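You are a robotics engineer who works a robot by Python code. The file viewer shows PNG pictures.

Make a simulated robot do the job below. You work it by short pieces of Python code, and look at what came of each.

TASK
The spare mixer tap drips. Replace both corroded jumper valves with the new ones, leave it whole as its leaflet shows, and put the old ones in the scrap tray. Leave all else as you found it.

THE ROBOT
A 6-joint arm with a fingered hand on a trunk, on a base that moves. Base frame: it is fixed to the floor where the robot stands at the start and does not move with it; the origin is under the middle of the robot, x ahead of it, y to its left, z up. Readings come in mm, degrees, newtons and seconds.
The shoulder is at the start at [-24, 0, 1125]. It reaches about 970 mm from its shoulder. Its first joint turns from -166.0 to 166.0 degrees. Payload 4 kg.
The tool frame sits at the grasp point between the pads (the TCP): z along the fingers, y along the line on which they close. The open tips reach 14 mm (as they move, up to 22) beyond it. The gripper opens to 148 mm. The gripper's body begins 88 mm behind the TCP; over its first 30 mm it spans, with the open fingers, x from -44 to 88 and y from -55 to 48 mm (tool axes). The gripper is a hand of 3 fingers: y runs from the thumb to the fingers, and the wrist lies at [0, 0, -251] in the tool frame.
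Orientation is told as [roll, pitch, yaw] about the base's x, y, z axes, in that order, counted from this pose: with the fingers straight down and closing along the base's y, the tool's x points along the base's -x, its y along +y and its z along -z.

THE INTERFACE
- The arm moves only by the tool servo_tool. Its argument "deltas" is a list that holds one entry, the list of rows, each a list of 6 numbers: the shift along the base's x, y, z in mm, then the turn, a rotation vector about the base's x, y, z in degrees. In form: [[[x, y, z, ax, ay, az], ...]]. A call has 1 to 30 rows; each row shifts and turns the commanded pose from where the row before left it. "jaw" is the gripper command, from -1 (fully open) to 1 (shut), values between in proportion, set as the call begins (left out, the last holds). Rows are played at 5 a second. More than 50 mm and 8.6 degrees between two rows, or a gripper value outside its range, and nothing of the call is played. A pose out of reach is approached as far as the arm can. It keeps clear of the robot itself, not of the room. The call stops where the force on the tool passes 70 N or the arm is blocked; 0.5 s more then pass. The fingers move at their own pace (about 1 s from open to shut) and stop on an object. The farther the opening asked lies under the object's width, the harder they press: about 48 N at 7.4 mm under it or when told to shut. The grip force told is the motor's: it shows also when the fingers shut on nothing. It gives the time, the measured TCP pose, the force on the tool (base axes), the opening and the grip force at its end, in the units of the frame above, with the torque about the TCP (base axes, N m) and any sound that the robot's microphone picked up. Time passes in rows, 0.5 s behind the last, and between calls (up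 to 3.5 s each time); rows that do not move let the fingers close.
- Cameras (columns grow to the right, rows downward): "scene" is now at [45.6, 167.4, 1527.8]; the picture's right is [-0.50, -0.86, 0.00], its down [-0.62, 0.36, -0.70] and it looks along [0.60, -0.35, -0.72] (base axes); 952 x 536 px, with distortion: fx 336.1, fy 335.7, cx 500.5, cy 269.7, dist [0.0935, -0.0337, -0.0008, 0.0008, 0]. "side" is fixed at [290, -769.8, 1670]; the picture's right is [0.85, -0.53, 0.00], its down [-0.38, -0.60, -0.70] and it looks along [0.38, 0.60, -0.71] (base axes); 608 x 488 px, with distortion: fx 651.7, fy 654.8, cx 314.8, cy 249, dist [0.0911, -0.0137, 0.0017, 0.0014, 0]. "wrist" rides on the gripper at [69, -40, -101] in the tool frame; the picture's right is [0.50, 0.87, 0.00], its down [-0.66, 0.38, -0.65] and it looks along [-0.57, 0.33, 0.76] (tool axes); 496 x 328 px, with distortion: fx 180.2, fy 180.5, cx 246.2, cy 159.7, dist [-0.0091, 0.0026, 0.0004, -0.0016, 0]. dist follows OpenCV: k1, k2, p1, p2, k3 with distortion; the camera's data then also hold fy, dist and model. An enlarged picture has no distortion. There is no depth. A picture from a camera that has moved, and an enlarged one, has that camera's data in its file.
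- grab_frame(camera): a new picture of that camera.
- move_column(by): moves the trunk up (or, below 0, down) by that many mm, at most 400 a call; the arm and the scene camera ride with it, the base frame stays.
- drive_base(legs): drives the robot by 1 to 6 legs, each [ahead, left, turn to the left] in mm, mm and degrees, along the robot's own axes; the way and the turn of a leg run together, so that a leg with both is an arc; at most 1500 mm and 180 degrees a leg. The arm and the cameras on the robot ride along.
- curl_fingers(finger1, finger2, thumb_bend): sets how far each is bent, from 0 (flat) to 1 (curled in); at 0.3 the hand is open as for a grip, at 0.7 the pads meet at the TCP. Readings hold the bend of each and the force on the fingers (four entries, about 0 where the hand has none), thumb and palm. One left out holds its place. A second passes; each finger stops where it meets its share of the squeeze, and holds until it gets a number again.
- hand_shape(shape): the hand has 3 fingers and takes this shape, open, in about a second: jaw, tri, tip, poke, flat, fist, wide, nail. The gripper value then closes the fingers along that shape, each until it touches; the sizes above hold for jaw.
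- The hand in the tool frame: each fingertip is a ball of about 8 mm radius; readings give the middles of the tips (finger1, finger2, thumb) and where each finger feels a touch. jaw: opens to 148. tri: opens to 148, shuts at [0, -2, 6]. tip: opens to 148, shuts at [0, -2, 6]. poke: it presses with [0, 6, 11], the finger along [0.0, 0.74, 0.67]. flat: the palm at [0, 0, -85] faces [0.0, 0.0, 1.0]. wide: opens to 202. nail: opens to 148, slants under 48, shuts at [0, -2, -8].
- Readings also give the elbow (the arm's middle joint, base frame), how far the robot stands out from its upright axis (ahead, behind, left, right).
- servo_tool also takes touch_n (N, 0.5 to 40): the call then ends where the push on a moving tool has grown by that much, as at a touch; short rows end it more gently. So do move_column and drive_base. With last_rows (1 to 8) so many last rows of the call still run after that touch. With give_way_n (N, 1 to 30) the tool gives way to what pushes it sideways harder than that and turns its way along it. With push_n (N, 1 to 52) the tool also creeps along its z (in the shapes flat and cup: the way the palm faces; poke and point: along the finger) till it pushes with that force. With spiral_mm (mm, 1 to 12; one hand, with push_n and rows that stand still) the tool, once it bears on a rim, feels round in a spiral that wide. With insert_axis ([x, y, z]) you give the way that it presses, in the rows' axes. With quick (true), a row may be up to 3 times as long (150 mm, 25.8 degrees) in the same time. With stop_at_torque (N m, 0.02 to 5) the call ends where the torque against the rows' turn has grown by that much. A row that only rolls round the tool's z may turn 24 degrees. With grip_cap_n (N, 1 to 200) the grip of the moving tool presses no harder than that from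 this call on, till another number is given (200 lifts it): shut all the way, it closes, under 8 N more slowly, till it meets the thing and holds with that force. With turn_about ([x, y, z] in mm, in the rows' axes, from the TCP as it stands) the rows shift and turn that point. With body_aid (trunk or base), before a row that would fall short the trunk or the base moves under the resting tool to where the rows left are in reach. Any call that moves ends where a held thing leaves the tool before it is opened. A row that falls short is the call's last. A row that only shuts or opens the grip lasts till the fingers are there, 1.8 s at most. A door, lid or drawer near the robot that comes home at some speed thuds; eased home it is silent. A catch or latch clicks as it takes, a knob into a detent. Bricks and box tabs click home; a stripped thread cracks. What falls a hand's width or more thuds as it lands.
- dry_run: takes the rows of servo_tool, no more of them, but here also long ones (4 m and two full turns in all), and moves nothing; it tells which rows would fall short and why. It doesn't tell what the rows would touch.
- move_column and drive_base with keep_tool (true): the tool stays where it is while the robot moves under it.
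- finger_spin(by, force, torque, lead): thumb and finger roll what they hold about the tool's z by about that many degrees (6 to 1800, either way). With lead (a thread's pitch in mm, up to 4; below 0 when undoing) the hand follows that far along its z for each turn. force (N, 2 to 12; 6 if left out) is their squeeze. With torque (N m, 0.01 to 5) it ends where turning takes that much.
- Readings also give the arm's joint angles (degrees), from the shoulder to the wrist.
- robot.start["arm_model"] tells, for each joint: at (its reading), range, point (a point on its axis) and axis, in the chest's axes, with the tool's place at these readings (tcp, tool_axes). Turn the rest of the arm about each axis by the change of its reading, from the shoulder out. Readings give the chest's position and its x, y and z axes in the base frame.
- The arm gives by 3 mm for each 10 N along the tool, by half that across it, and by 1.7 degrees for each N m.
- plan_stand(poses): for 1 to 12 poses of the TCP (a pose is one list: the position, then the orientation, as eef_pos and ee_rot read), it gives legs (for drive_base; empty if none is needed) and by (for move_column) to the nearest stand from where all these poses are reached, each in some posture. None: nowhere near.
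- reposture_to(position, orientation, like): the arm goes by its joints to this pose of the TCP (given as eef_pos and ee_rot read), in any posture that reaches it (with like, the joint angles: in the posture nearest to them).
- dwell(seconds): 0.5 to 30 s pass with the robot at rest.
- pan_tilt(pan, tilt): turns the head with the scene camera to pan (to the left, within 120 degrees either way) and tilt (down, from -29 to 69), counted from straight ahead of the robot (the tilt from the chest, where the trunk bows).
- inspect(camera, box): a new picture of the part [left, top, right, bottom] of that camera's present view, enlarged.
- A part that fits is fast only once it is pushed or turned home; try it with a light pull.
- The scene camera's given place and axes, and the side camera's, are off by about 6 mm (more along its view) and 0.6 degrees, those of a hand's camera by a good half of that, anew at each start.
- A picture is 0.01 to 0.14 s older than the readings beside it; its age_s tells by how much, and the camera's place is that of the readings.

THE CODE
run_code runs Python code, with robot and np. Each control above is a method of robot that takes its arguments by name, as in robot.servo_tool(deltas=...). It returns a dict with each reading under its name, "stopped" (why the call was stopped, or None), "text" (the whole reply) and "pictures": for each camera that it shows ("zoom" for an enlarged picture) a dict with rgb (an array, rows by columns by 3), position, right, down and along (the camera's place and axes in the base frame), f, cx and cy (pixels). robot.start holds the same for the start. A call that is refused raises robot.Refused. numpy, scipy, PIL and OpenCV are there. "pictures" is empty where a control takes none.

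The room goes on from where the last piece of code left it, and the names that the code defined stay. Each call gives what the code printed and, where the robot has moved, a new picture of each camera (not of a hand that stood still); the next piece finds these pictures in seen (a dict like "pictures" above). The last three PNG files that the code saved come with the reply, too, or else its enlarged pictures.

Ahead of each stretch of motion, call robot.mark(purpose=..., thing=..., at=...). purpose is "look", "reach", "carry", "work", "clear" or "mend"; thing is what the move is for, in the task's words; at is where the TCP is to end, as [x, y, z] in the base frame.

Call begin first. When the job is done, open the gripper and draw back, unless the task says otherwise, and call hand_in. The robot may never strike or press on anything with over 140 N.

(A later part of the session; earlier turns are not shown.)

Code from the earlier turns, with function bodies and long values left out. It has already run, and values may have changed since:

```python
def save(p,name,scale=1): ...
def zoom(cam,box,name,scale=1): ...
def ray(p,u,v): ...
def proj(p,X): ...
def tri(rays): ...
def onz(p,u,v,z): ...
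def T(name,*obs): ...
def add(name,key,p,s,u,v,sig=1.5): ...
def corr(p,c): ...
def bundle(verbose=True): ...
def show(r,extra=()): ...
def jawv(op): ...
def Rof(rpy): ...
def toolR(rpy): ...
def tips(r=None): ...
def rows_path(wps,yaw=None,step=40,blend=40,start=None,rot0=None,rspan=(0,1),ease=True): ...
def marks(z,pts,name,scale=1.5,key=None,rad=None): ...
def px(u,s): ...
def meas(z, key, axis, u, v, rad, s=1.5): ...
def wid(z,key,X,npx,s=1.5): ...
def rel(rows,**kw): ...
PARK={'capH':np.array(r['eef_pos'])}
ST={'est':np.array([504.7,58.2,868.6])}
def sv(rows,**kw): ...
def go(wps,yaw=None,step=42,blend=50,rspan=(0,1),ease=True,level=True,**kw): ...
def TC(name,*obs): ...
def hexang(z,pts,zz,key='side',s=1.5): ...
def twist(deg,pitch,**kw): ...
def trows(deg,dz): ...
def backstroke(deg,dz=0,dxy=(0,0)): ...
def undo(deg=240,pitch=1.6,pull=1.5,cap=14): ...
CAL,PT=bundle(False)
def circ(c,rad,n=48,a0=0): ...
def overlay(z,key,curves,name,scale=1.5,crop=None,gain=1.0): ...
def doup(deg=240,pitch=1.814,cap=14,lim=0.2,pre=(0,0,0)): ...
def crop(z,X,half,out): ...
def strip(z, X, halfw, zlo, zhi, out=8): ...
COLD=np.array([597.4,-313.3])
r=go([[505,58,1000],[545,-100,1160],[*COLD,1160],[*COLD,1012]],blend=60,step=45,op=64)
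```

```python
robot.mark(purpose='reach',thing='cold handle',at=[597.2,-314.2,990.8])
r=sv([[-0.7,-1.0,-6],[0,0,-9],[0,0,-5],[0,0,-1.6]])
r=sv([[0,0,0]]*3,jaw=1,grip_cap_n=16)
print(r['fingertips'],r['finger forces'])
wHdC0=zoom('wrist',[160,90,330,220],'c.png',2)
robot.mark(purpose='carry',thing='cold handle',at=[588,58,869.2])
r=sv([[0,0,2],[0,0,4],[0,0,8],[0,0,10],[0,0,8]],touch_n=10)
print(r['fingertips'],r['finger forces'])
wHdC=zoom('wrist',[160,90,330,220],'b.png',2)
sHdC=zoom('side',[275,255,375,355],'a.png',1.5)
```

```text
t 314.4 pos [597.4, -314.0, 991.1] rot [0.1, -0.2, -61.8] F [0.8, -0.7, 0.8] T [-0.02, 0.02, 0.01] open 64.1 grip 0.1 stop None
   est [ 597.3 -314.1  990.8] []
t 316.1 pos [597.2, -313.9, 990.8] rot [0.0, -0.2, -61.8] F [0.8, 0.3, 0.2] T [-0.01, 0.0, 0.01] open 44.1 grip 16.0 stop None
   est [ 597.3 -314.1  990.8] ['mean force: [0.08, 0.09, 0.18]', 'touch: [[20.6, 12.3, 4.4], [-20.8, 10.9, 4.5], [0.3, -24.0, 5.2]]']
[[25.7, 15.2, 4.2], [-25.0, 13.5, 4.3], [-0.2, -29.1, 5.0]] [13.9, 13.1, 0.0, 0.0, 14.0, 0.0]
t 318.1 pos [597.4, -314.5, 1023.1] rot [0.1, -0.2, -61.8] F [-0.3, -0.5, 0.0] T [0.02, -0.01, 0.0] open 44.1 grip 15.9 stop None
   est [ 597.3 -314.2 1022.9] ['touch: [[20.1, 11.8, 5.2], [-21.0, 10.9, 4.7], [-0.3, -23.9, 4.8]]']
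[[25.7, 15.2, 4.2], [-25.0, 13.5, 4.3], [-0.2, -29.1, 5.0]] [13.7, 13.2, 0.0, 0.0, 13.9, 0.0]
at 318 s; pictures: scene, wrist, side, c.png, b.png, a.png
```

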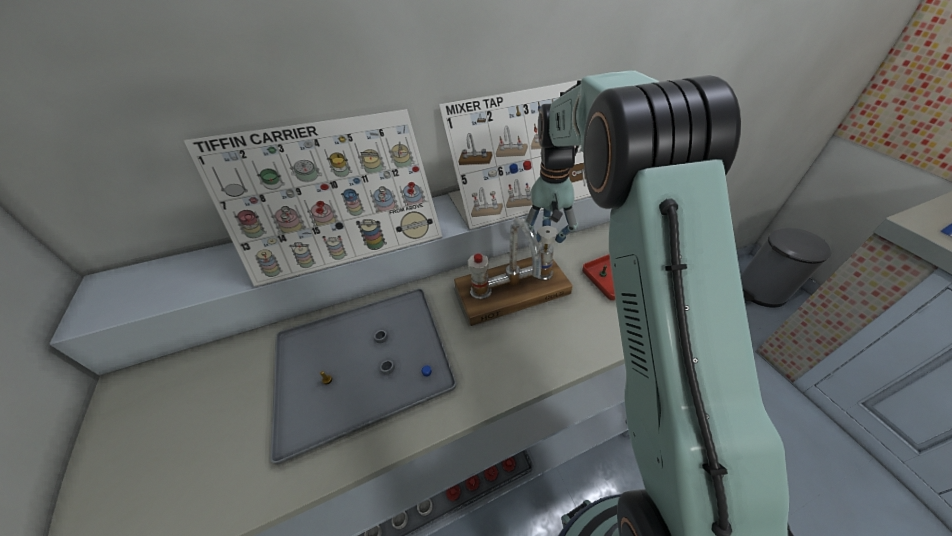

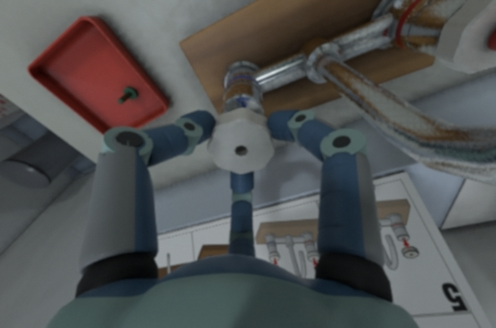

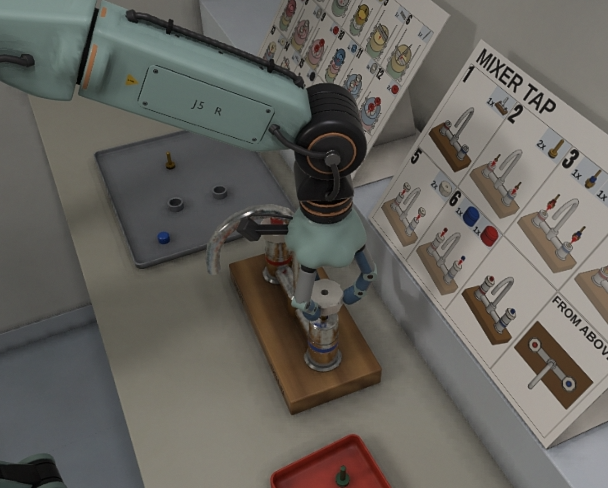

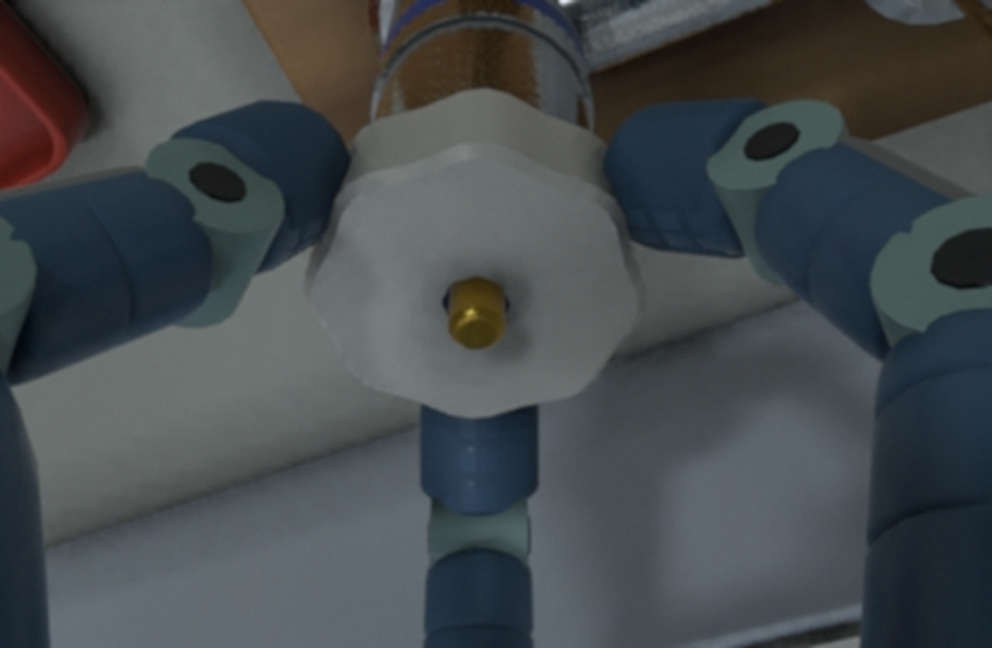

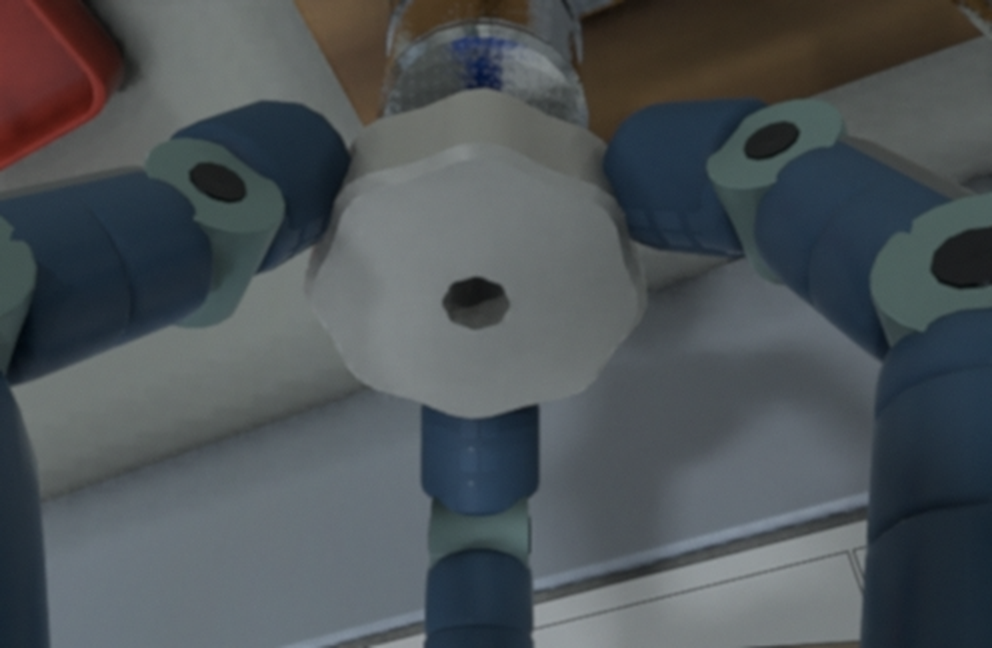

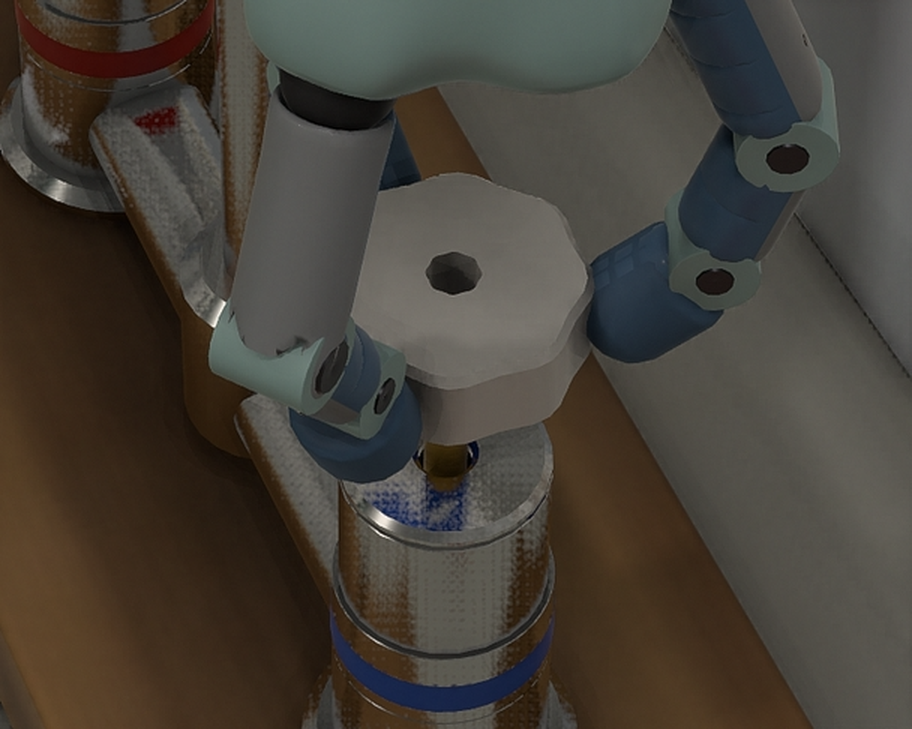

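```python
robot.mark(purpose='carry',thing='cold handle',at=[588,58,869.4])
r=go([[597.3,-314.2,1160],[590,-100,1160],[588,58,990],[588,58,875]],blend=60,step=45)
r=sv([[0,0,-2],[0,0,-1.5],[0,0,-1],[0,0,-0.8],[0,0,-0.5],[0,0,0]],touch_n=2.5)
print(r['fingertips'],r['finger forces'])
b=zoom('wrist',[160,90,330,220],'b.png',2)
```

```text
t 321.8 pos [588.2, 58.7, 873.4] rot [0.0, -0.2, -61.8] F [-0.4, -0.7, -0.3] T [0.0, 0.0, -0.01] open 44.0 grip 16.6 stop None
   est [588.1  58.2 874.5] ['touch: [[20.4, 11.2, 5.0], [-20.1, 11.3, 4.9], [0.6, -23.5, 4.7]]']
t 323.9 pos [587.2, 57.6, 868.7] rot [0.0, -0.2, -61.8] F [0.4, 0.0, 0.3] T [-0.02, 0.04, 0.0] open 44.3 grip 15.8 stop stopped in row 6: the force on the tool changed by as much as was asked; the commanded pose now lies on the row's line, as far along as the tool got
   est [587.8  58.  868.7] ['touch: [[20.2, 12.4, 4.7], [-21.2, 11.4, 5.1], [-0.1, -23.5, 4.7]]']
[[25.2, 14.7, 4.8], [-25.0, 13.5, 4.3], [-0.2, -29.1, 5.0]] [13.9, 13.8, 0.0, 0.1, 14.4, 0.1]
at 324 s; pictures: scene, wrist, side, b.png
```

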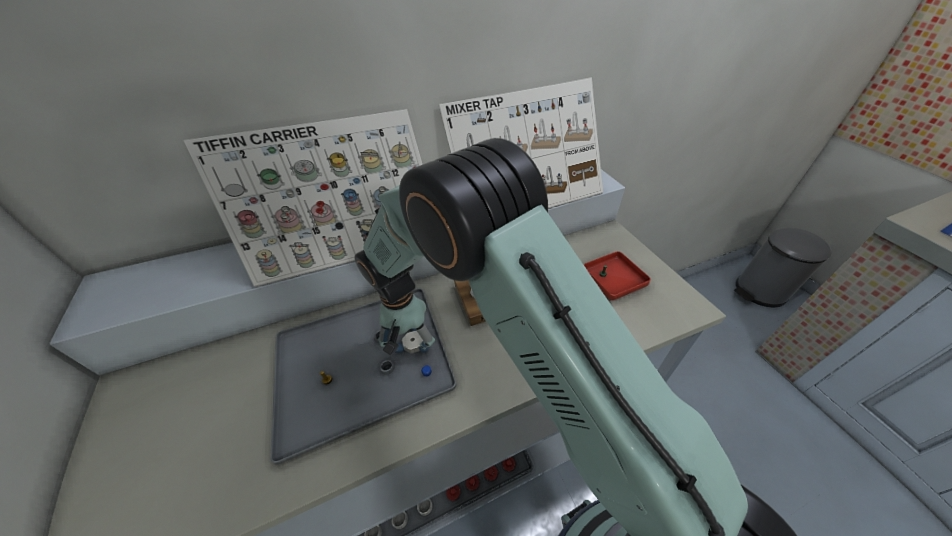

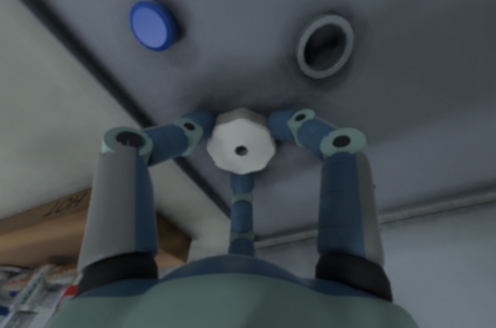

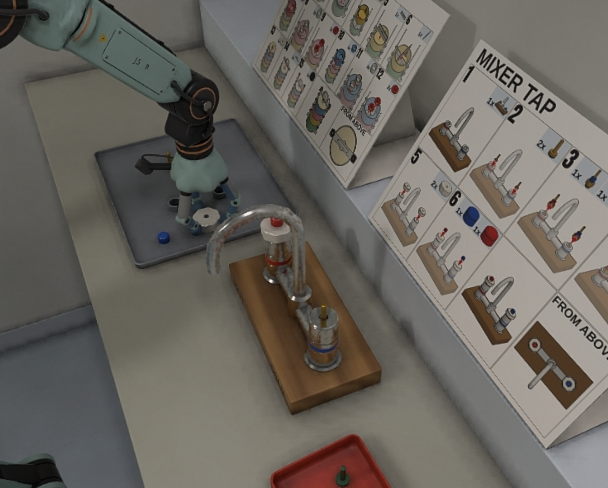

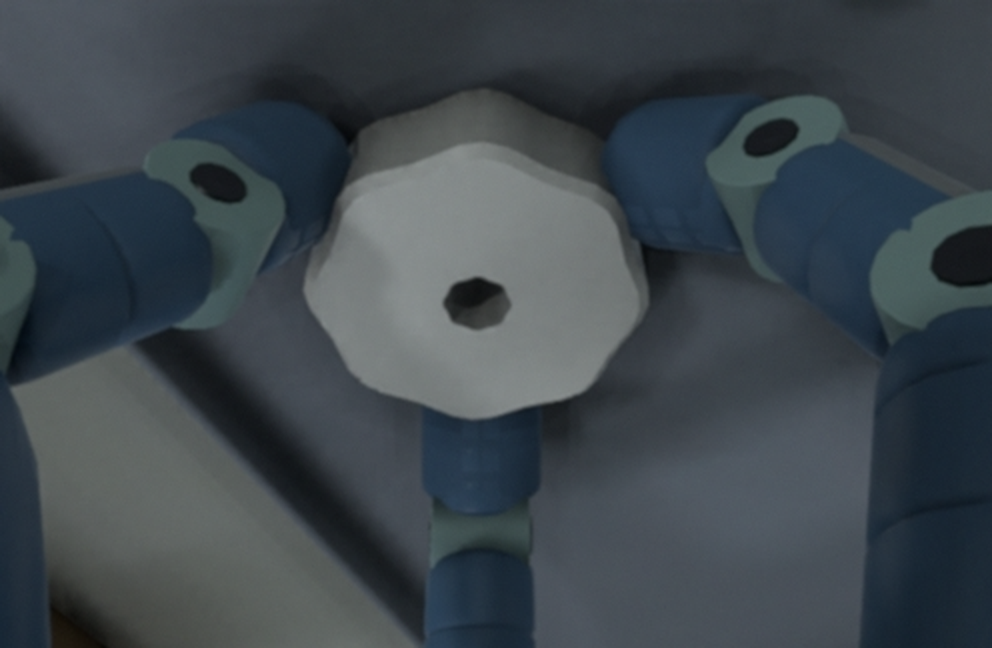

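```python
PARK['handleC']=ST['est'].copy()
robot.mark(purpose='clear',thing='cold handle',at=[588,58,904])
r=sv([[0,0,0],[0,0,3],[0,0,12],[0,0,20]],op=58)
COLD=np.array([597.2,-313.7])
robot.mark(purpose='reach',thing='cold shroud',at=[*COLD,968])
r=go([[588,58,1000],[590,-100,1160],[*COLD,1160],[*COLD,992]],blend=60,step=45,op=54)
b=zoom('wrist',[160,90,330,220],'b.png',2)
a=zoom('side',[275,255,375,355],'a.png',1.5)
print(r['fingertips'])
```

```text
t 325.8 pos [587.5, 58.6, 905.9] rot [0.1, -0.2, -61.8] F [-0.4, 0.2, -1.1] T [0.0, 0.0, -0.01] open 59.1 grip 0.1 stop None
   est [587.7  58.2 904.4] []
t 329.6 pos [598.0, -314.2, 990.9] rot [0.0, -0.2, -61.8] F [0.0, 0.1, 0.3] T [-0.03, 0.01, -0.01] open 53.1 grip 0.0 stop None
   est [ 597.4 -313.8  991.7] []
[[30.0, 16.8, 6.2], [-30.0, 18.0, 5.7], [0.1, -35.2, 6.5]]
at 330 s; pictures: scene, wrist, side, b.png, a.png
```

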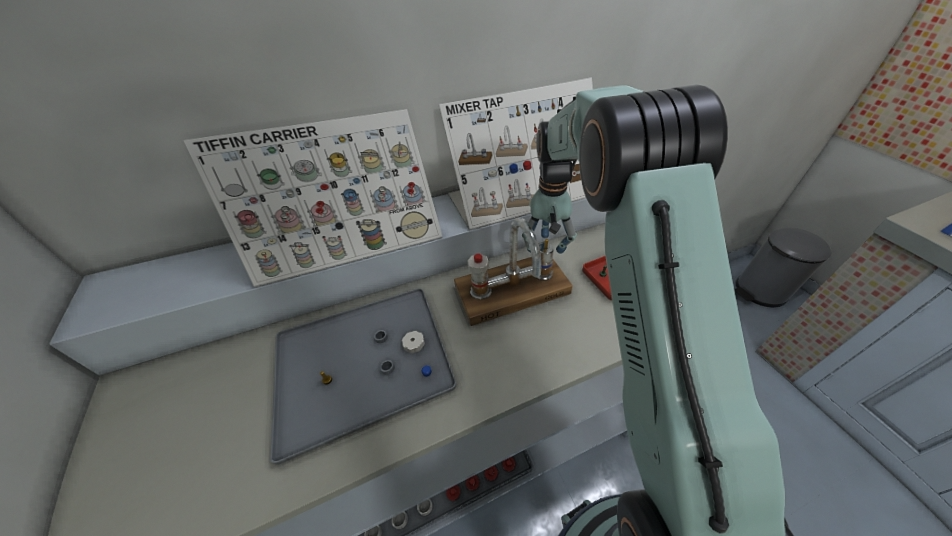

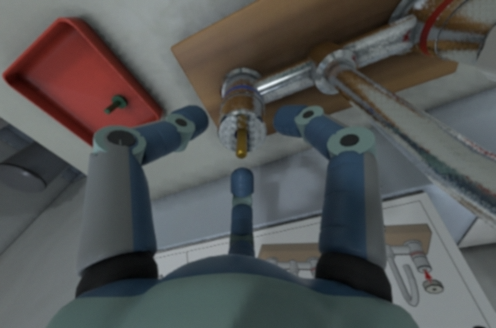

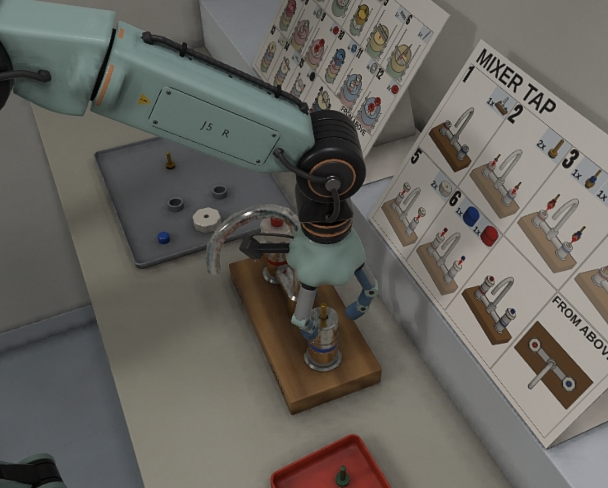

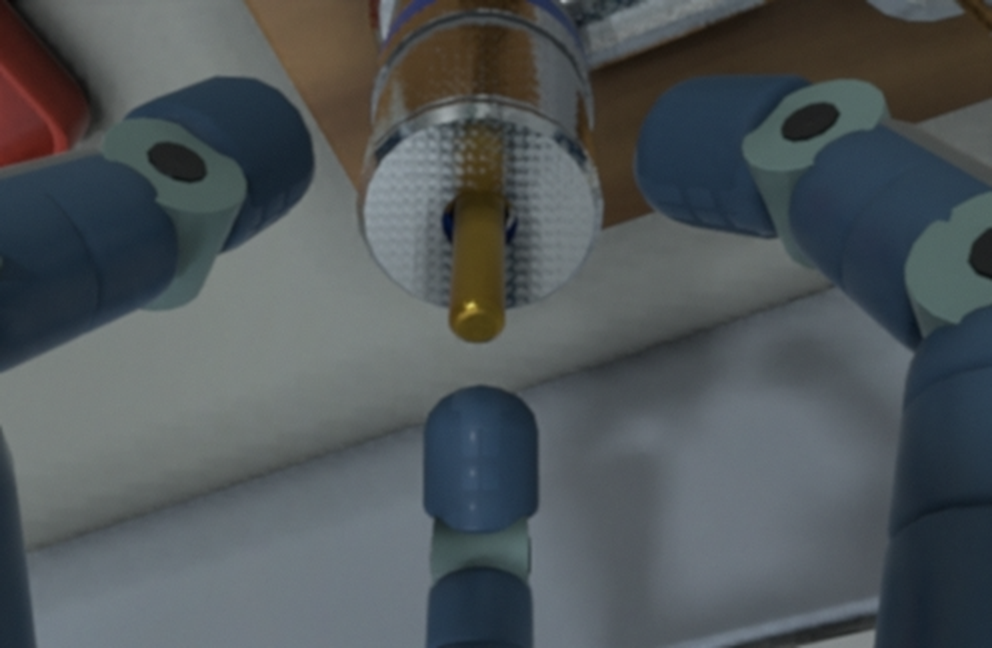

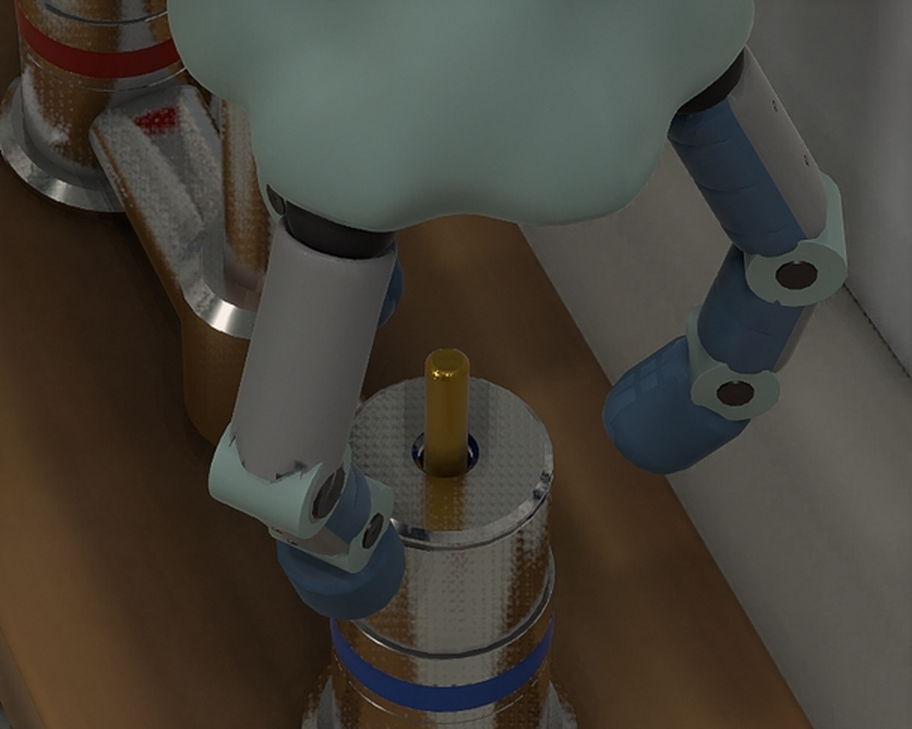

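```python
robot.mark(purpose='reach',thing='cold shroud',at=[597.2,-313.8,968])
r=sv([[-0.2,0,-6],[0,0,-10],[0,0,-6],[0,0,-1.6]])
r=sv([[0,0,0]]*3,jaw=1,grip_cap_n=14)
print(r['fingertips'],r['finger forces'])
wShC0=zoom('wrist',[160,90,330,220],'c.png',2)
robot.mark(purpose='carry',thing='cold shroud',at=[668,48,881.7])
r=sv([[0,0,3],[0,0,6],[0,0,12],[0,0,18],[0,0,18],[0,0,14],[0,0,6]])
print(r['fingertips'],r['finger forces'])
wShC=zoom('wrist',[160,90,330,220],'b.png',2)
sShC=zoom('side',[275,255,375,355],'a.png',1.5)
```

```text
t 330.6 pos [597.3, -313.9, 967.3] rot [0.1, -0.2, -61.8] F [-0.5, -0.3, 0.4] T [0.04, 0.02, -0.01] open 53.1 grip 0.1 stop None
   est [ 597.3 -313.9  967.8] []
t 332.0 pos [596.9, -314.0, 967.2] rot [0.1, -0.2, -61.8] F [-0.5, 0.0, -0.3] T [-0.05, 0.02, 0.0] open 32.8 grip 9.7 stop None
   est [ 597.2 -313.9  967.6] ['mean force: [-0.16, -0.06, -0.01]', 'touch: [[15.6, 10.1, 6.1], [-17.5, 9.7, 6.0], [-0.6, -17.4, 6.9]]']
[[21.2, 12.9, 5.7], [-22.4, 13.0, 5.4], [-0.1, -24.3, 5.8]] [10.0, 9.4, 0.0, 0.0, 10.6, 0.1]
t 333.8 pos [596.5, -314.1, 1044.8] rot [0.1, -0.2, -61.8] F [-0.5, 0.4, -0.4] T [0.04, -0.01, 0.0] open 33.0 grip 10.3 stop None
   est [ 597.  -314.  1044.7] ['touch: [[16.9, 9.8, 6.0], [-17.6, 10.5, 5.6], [0.2, -17.4, 5.9]]']
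[[20.6, 11.8, 5.8], [-22.4, 13.0, 5.4], [-0.1, -24.3, 5.8]] [9.5, 8.7, 0.0, 0.0, 10.4, 0.0]
at 334 s; pictures: scene, wrist, side, c.png, b.png, a.png
```

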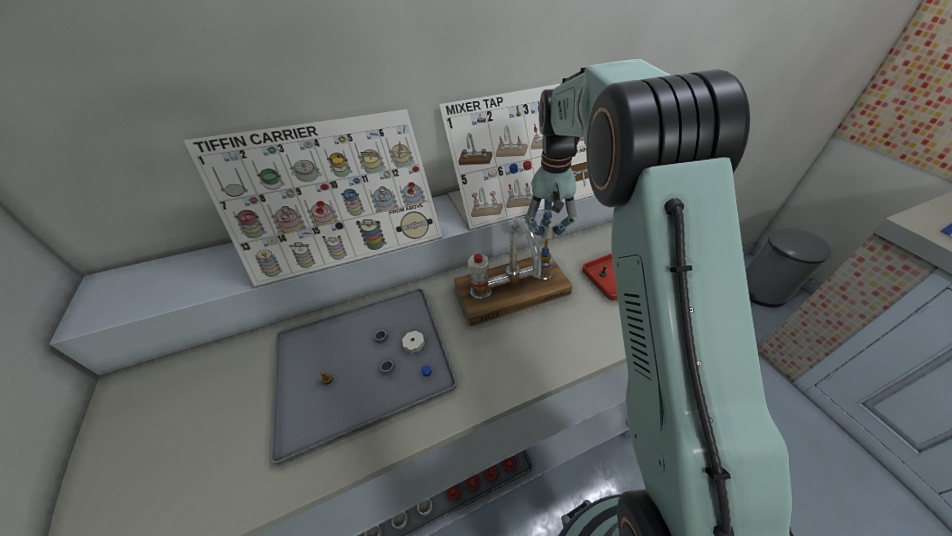

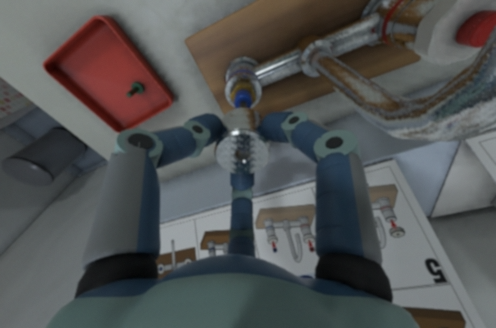

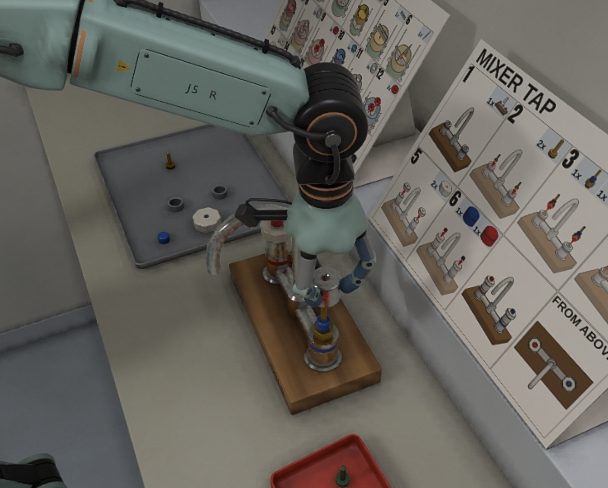

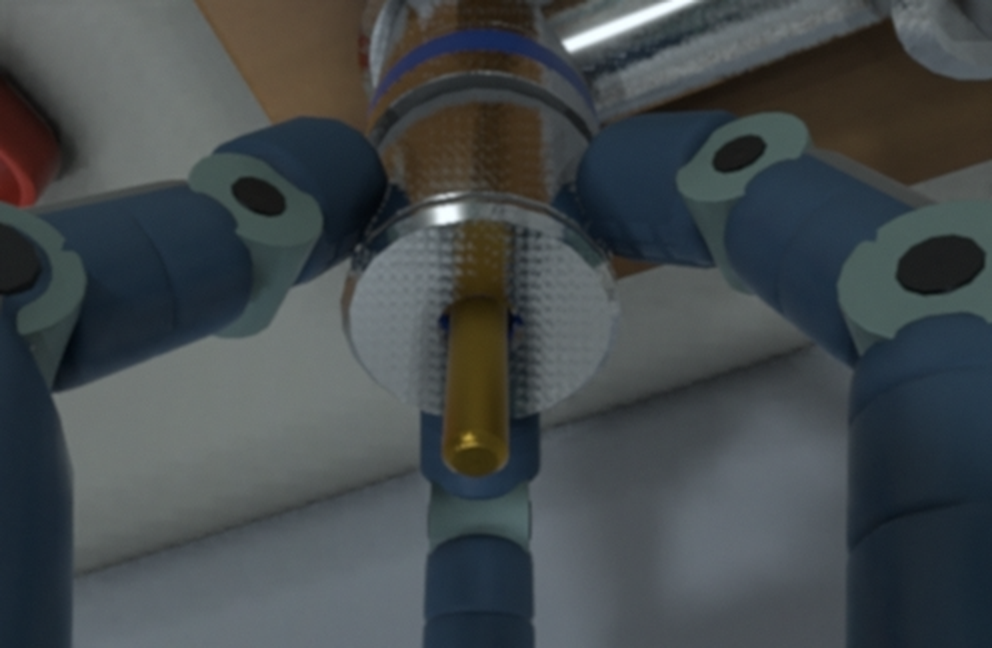

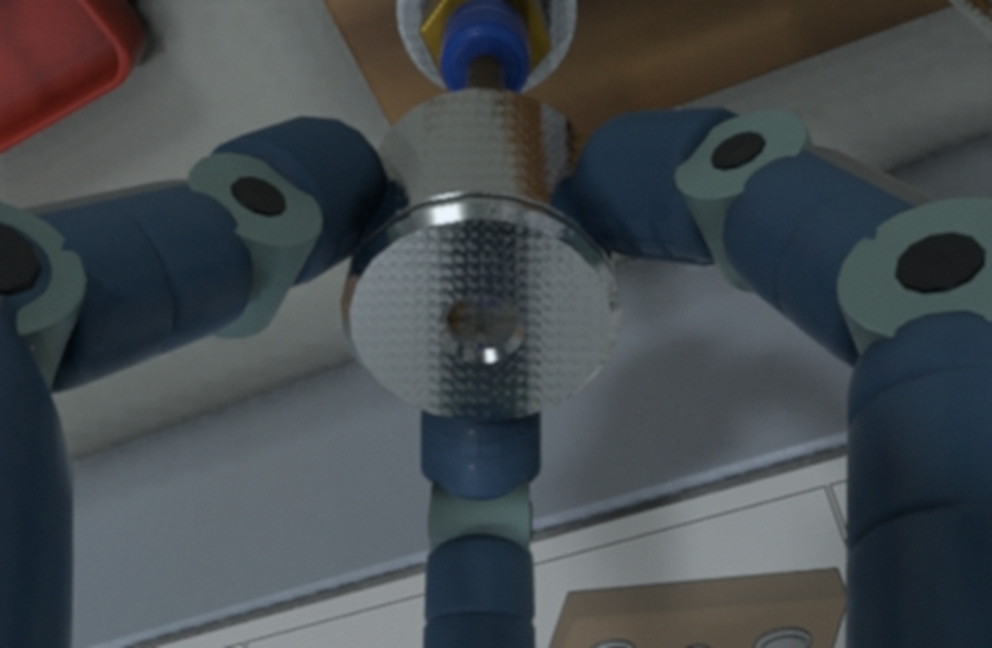

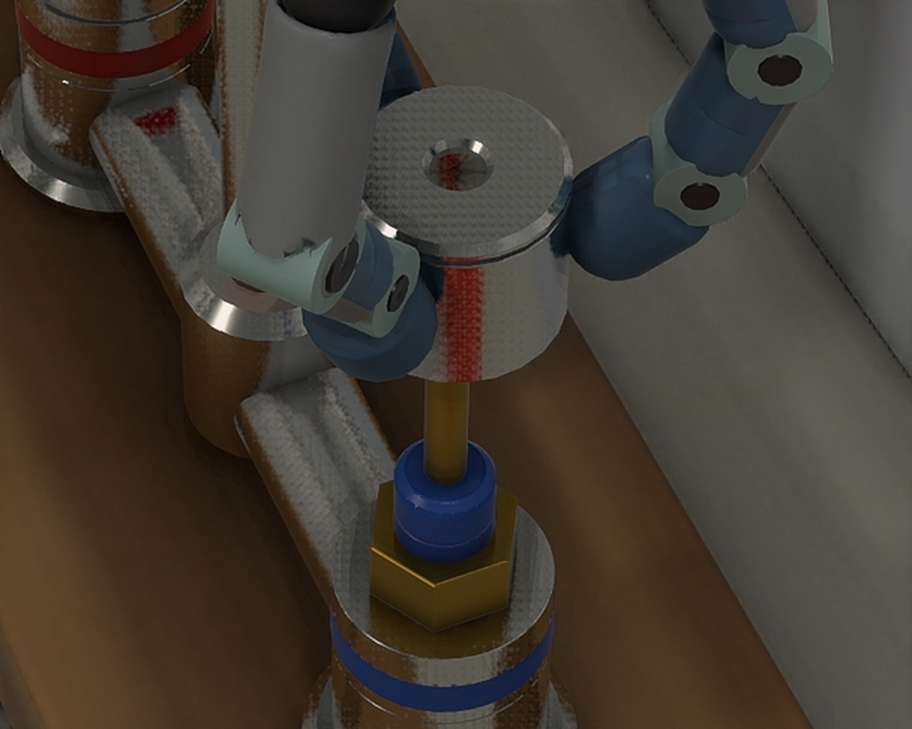

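```python
robot.mark(purpose='carry',thing='cold shroud',at=[668,48,881.4])
r=go([[597,-314,1168],[645,-100,1168],[668,48,1000],[668,48,887]],blend=60,step=45)
r=sv([[0,0,-2],[0,0,-1.5],[0,0,-1],[0,0,-0.8],[0,0,-0.7],[0,0,0]],touch_n=2.5)
print(r['fingertips'],r['finger forces'])
b=zoom('wrist',[160,90,330,220],'b.png',2)
sHexC=zoom('side',[295,295,355,355],'a.png',1.5)
```

```text
t 337.4 pos [669.1, 49.4, 886.7] rot [0.0, -0.2, -61.8] F [0.3, 0.3, -0.4] T [0.0, -0.01, 0.02] open 33.4 grip 10.3 stop None
   est [668.3  48.4 886.9] ['touch: [[17.5, 9.1, 6.0], [-17.8, 8.5, 5.1], [0.3, -19.3, 5.6]]']
t 338.8 pos [667.9, 48.7, 881.8] rot [0.0, -0.2, -61.8] F [0.2, 0.5, -0.2] T [0.02, 0.02, 0.01] open 33.4 grip 9.7 stop None
   est [668.2  48.5 881.2] ['touch: [[15.5, 9.9, 5.7], [-18.3, 9.0, 4.6], [-0.3, -19.0, 5.7]]']
[[20.1, 11.5, 5.9], [-22.3, 11.4, 5.3], [-0.1, -24.3, 5.8]] [9.5, 8.7, 0.0, 0.0, 10.9, 0.1]
at 339 s; pictures: scene, wrist, side, b.png, a.png
```

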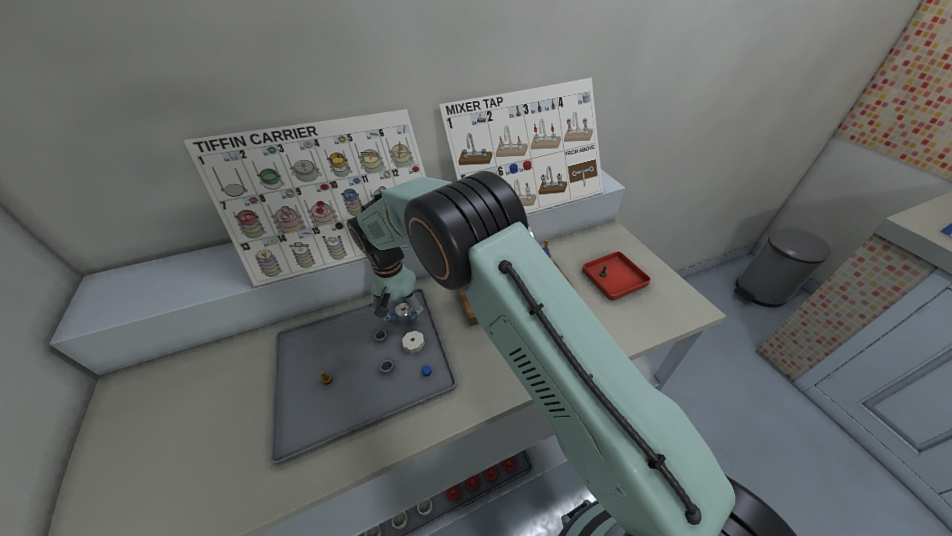

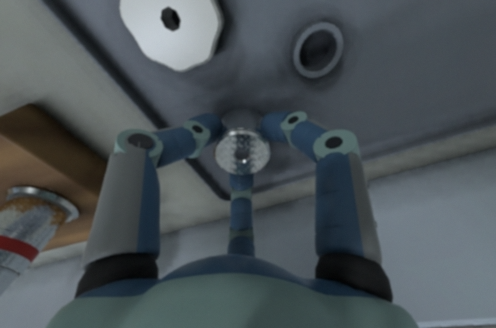

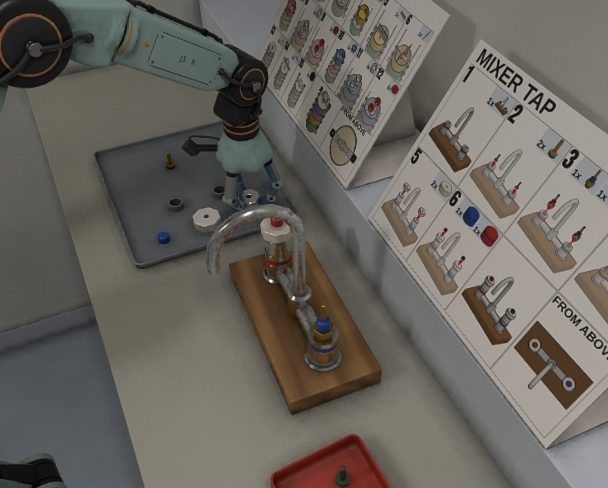

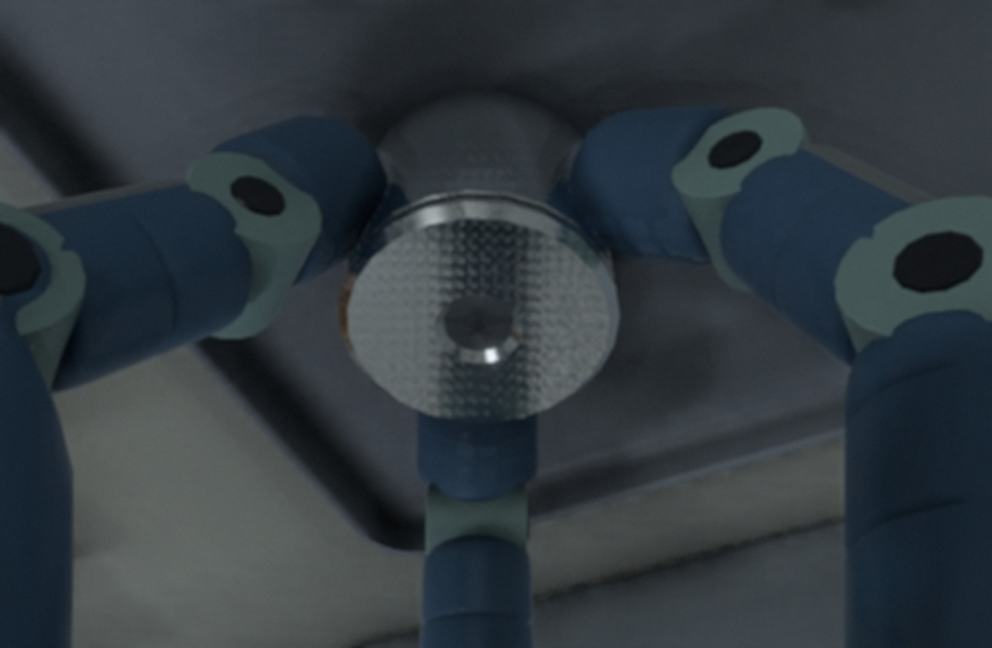

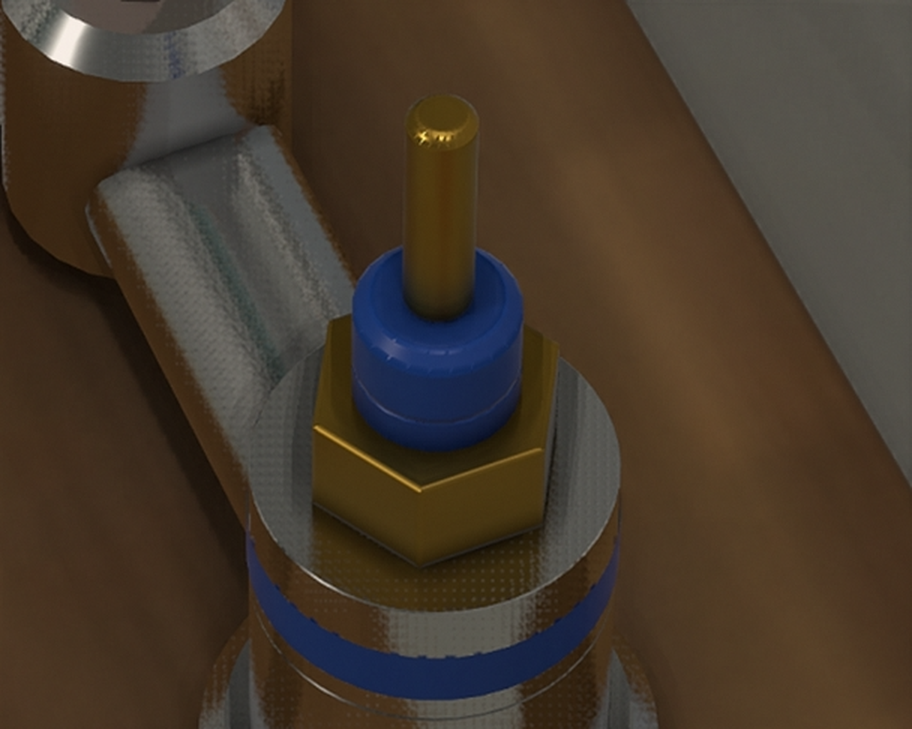

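```python
hx=hexang(sHexC,[(313,427),(422,490),(543,449),(559,344),(330,321)],954.5)
print(onz(corr(sHexC,CAL['side']),px(442,1.5),px(114,1.5),1002))
```

```text
hex centre [ 597. -314.] vertex at 50.90363758471591 res [ 0.1 -0.2 -0.2  0.1 -0.1  0.1  0.1 -0.1 -0.1  0. ]
[ 596.8 -314.1 1002. ]
at 339 s; pictures: none, as the robot has not moved
```

```python
PARK['shroudC']=ST['est'].copy()
robot.mark(purpose='clear',thing='cold shroud',at=[668,48,916])
r=sv([[0,0,0],[0,0,3],[0,0,12],[0,0,20]],op=48)
COLD=np.array([597.0,-313.9])
robot.mark(purpose='reach',thing='blue headwork',at=[*COLD,955.7])
r=go([[668,48,1000],[645,-100,1160],[*COLD,1160],[*COLD,974]],yaw=-69,blend=60,step=45,op=42)
b=zoom('wrist',[160,90,330,220],'b.png',2)
a=zoom('side',[275,255,375,355],'a.png',1.5)
c=zoom('scene',[495,185,595,285],'c.png',1.2)
print(r['fingertips'],r['joint angles'])
```

```text
t 340.6 pos [667.5, 48.8, 916.2] rot [0.1, -0.2, -61.8] F [0.0, -1.0, -0.3] T [0.0, 0.02, -0.04] open 48.7 grip 0.1 stop None
   est [668.   48.6 916.2] []
t 344.5 pos [597.5, -314.7, 975.0] rot [0.2, -0.2, -69.1] F [-0.4, 0.0, 0.0] T [0.01, -0.01, -0.03] open 42.5 grip 0.1 stop None
   est [ 597.1 -314.1  974.3] []
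[[25.2, 13.6, 5.8], [-24.8, 14.3, 6.3], [0.4, -29.2, 6.0]] [24.7, 36.2, 0.0, 78.5, 3.5, 58.4, -47.3]
at 345 s; pictures: scene, wrist, side, b.png, a.png, c.png
```

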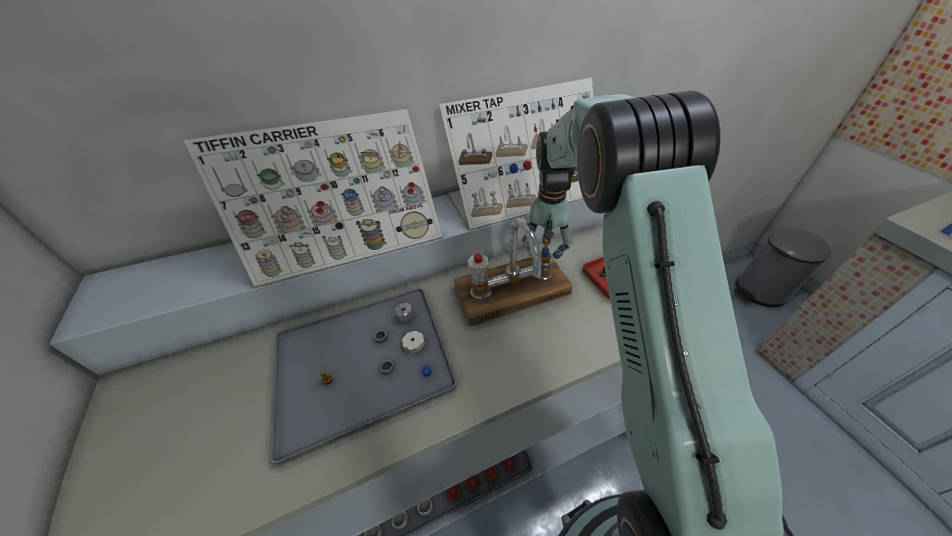

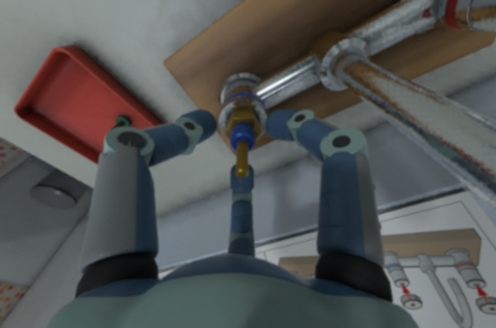

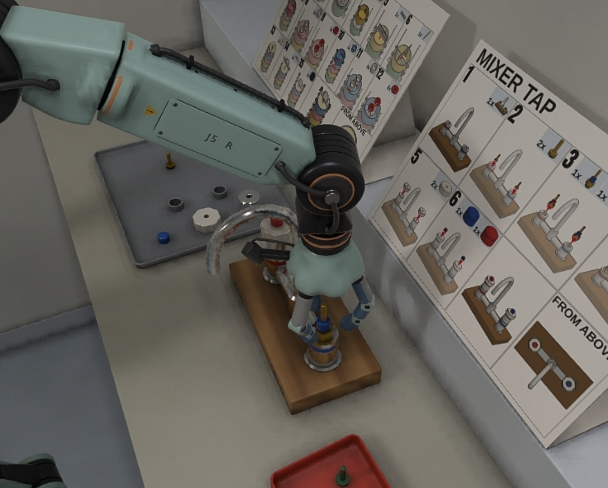

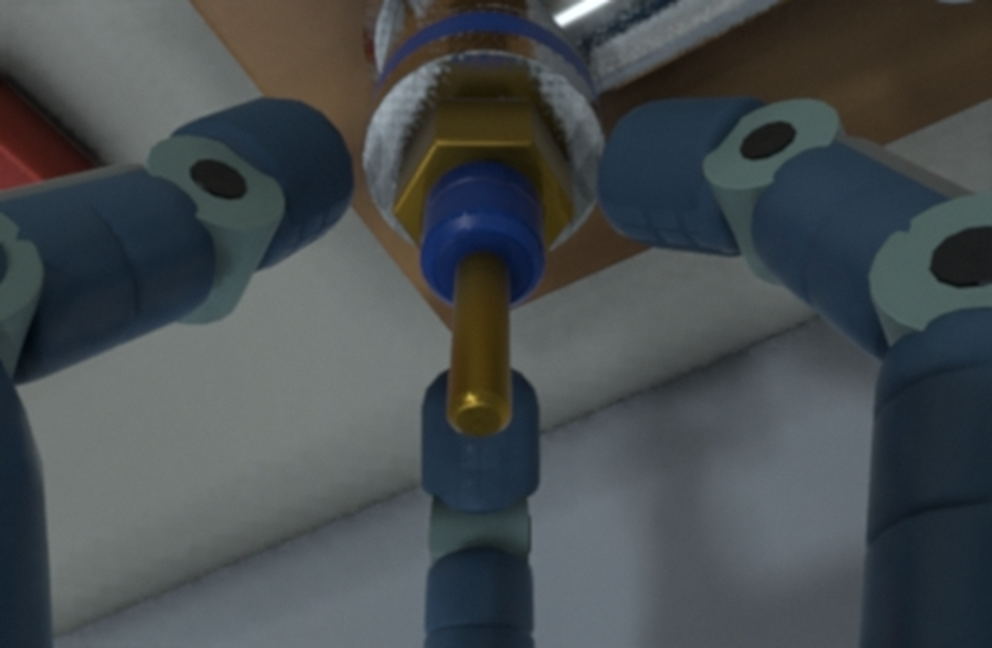

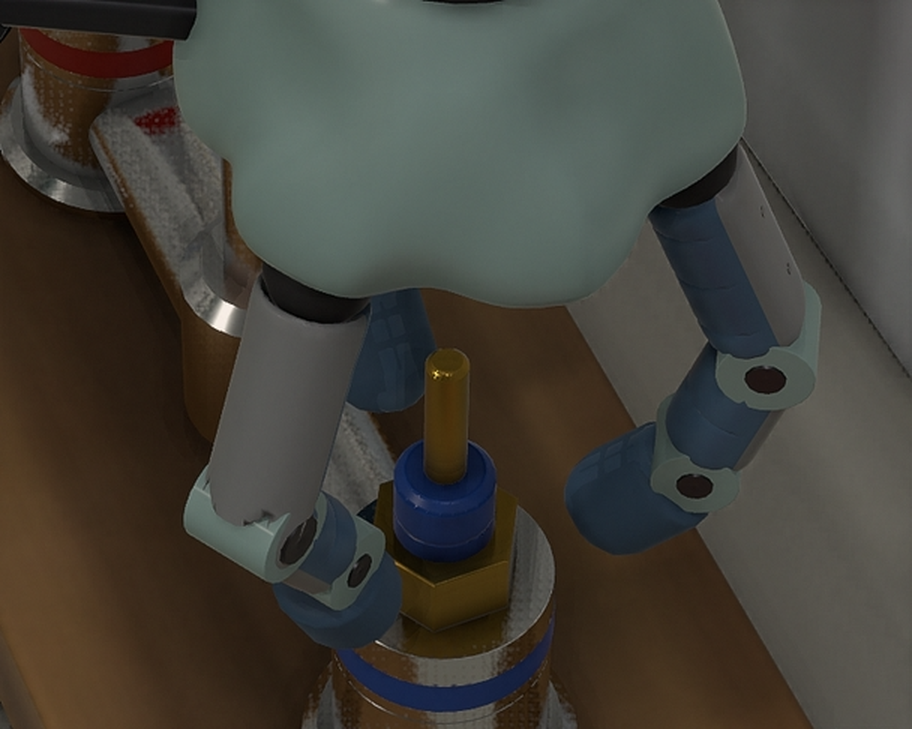

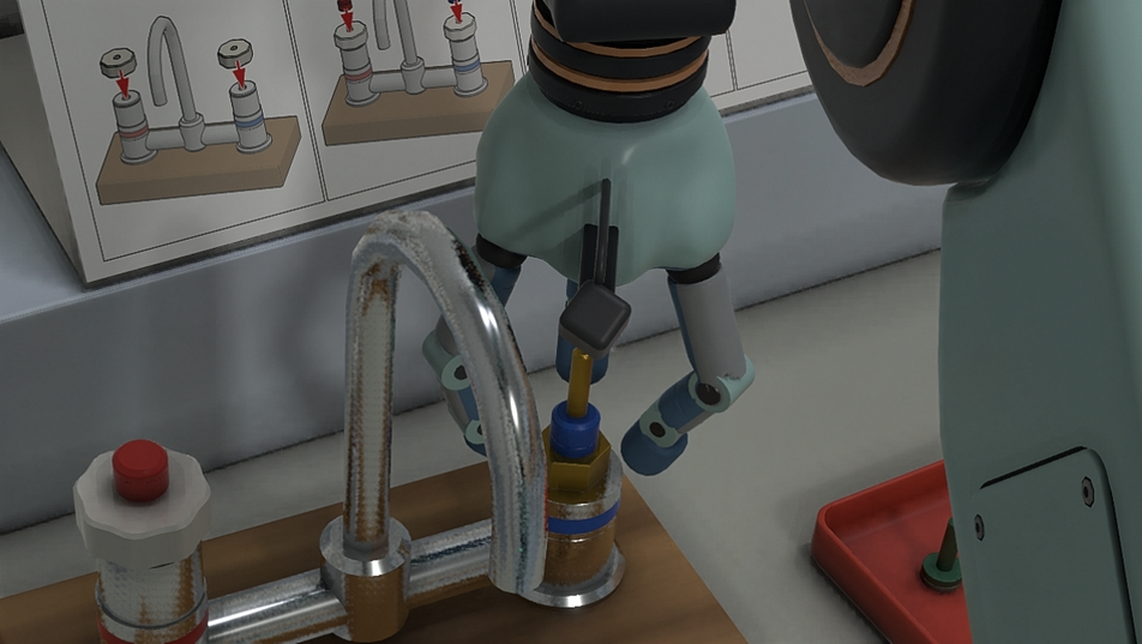

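```python
robot.mark(purpose='reach',thing='blue headwork',at=[597.1,-314,955.7])
r=sv([[0.1,0.1,-5],[0,0,-8],[0,0,-4.2],[0,0,-1.4]],op=36)
robot.mark(purpose='work',thing='blue headwork',at=[597.1,-314,956.3])
r=sv([[0,0,0]]*8,jaw=1,grip_cap_n=27)
print(r['fingertips'],r['finger forces'],r['joint angles'])
b=zoom('wrist',[160,90,330,220],'b.png',2)
a=zoom('side',[275,275,375,375],'a.png',1.5)
```

```text
t 345.6 pos [597.2, -315.6, 954.9] rot [0.2, -0.2, -69.1] F [0.1, 1.3, -0.2] T [-0.03, 0.03, 0.0] open 36.4 grip 0.1 stop None
   est [ 597.2 -314.5  955.5] []
t 347.8 pos [596.9, -315.6, 954.5] rot [0.2, -0.2, -69.1] F [-1.5, 0.3, 0.2] T [-0.01, -0.01, 0.01] open 22.3 grip 19.1 stop None
   est [ 597.1 -314.8  955.2] ['mean force: [-0.81, 0.17, 0.12]', 'touch: [[11.7, 7.2, 5.3], [-9.9, 5.8, 5.4], [-0.4, -12.6, 4.9]]']
[[16.2, 9.9, 4.9], [-15.1, 9.0, 4.9], [-0.2, -17.9, 4.9]] [17.0, 15.5, 0.1, 0.1, 17.8, 0.0] [24.6, 37.6, 0.0, 79.3, 3.6, 56.1, -47.4]
at 348 s; pictures: scene, wrist, side, b.png, a.png
```

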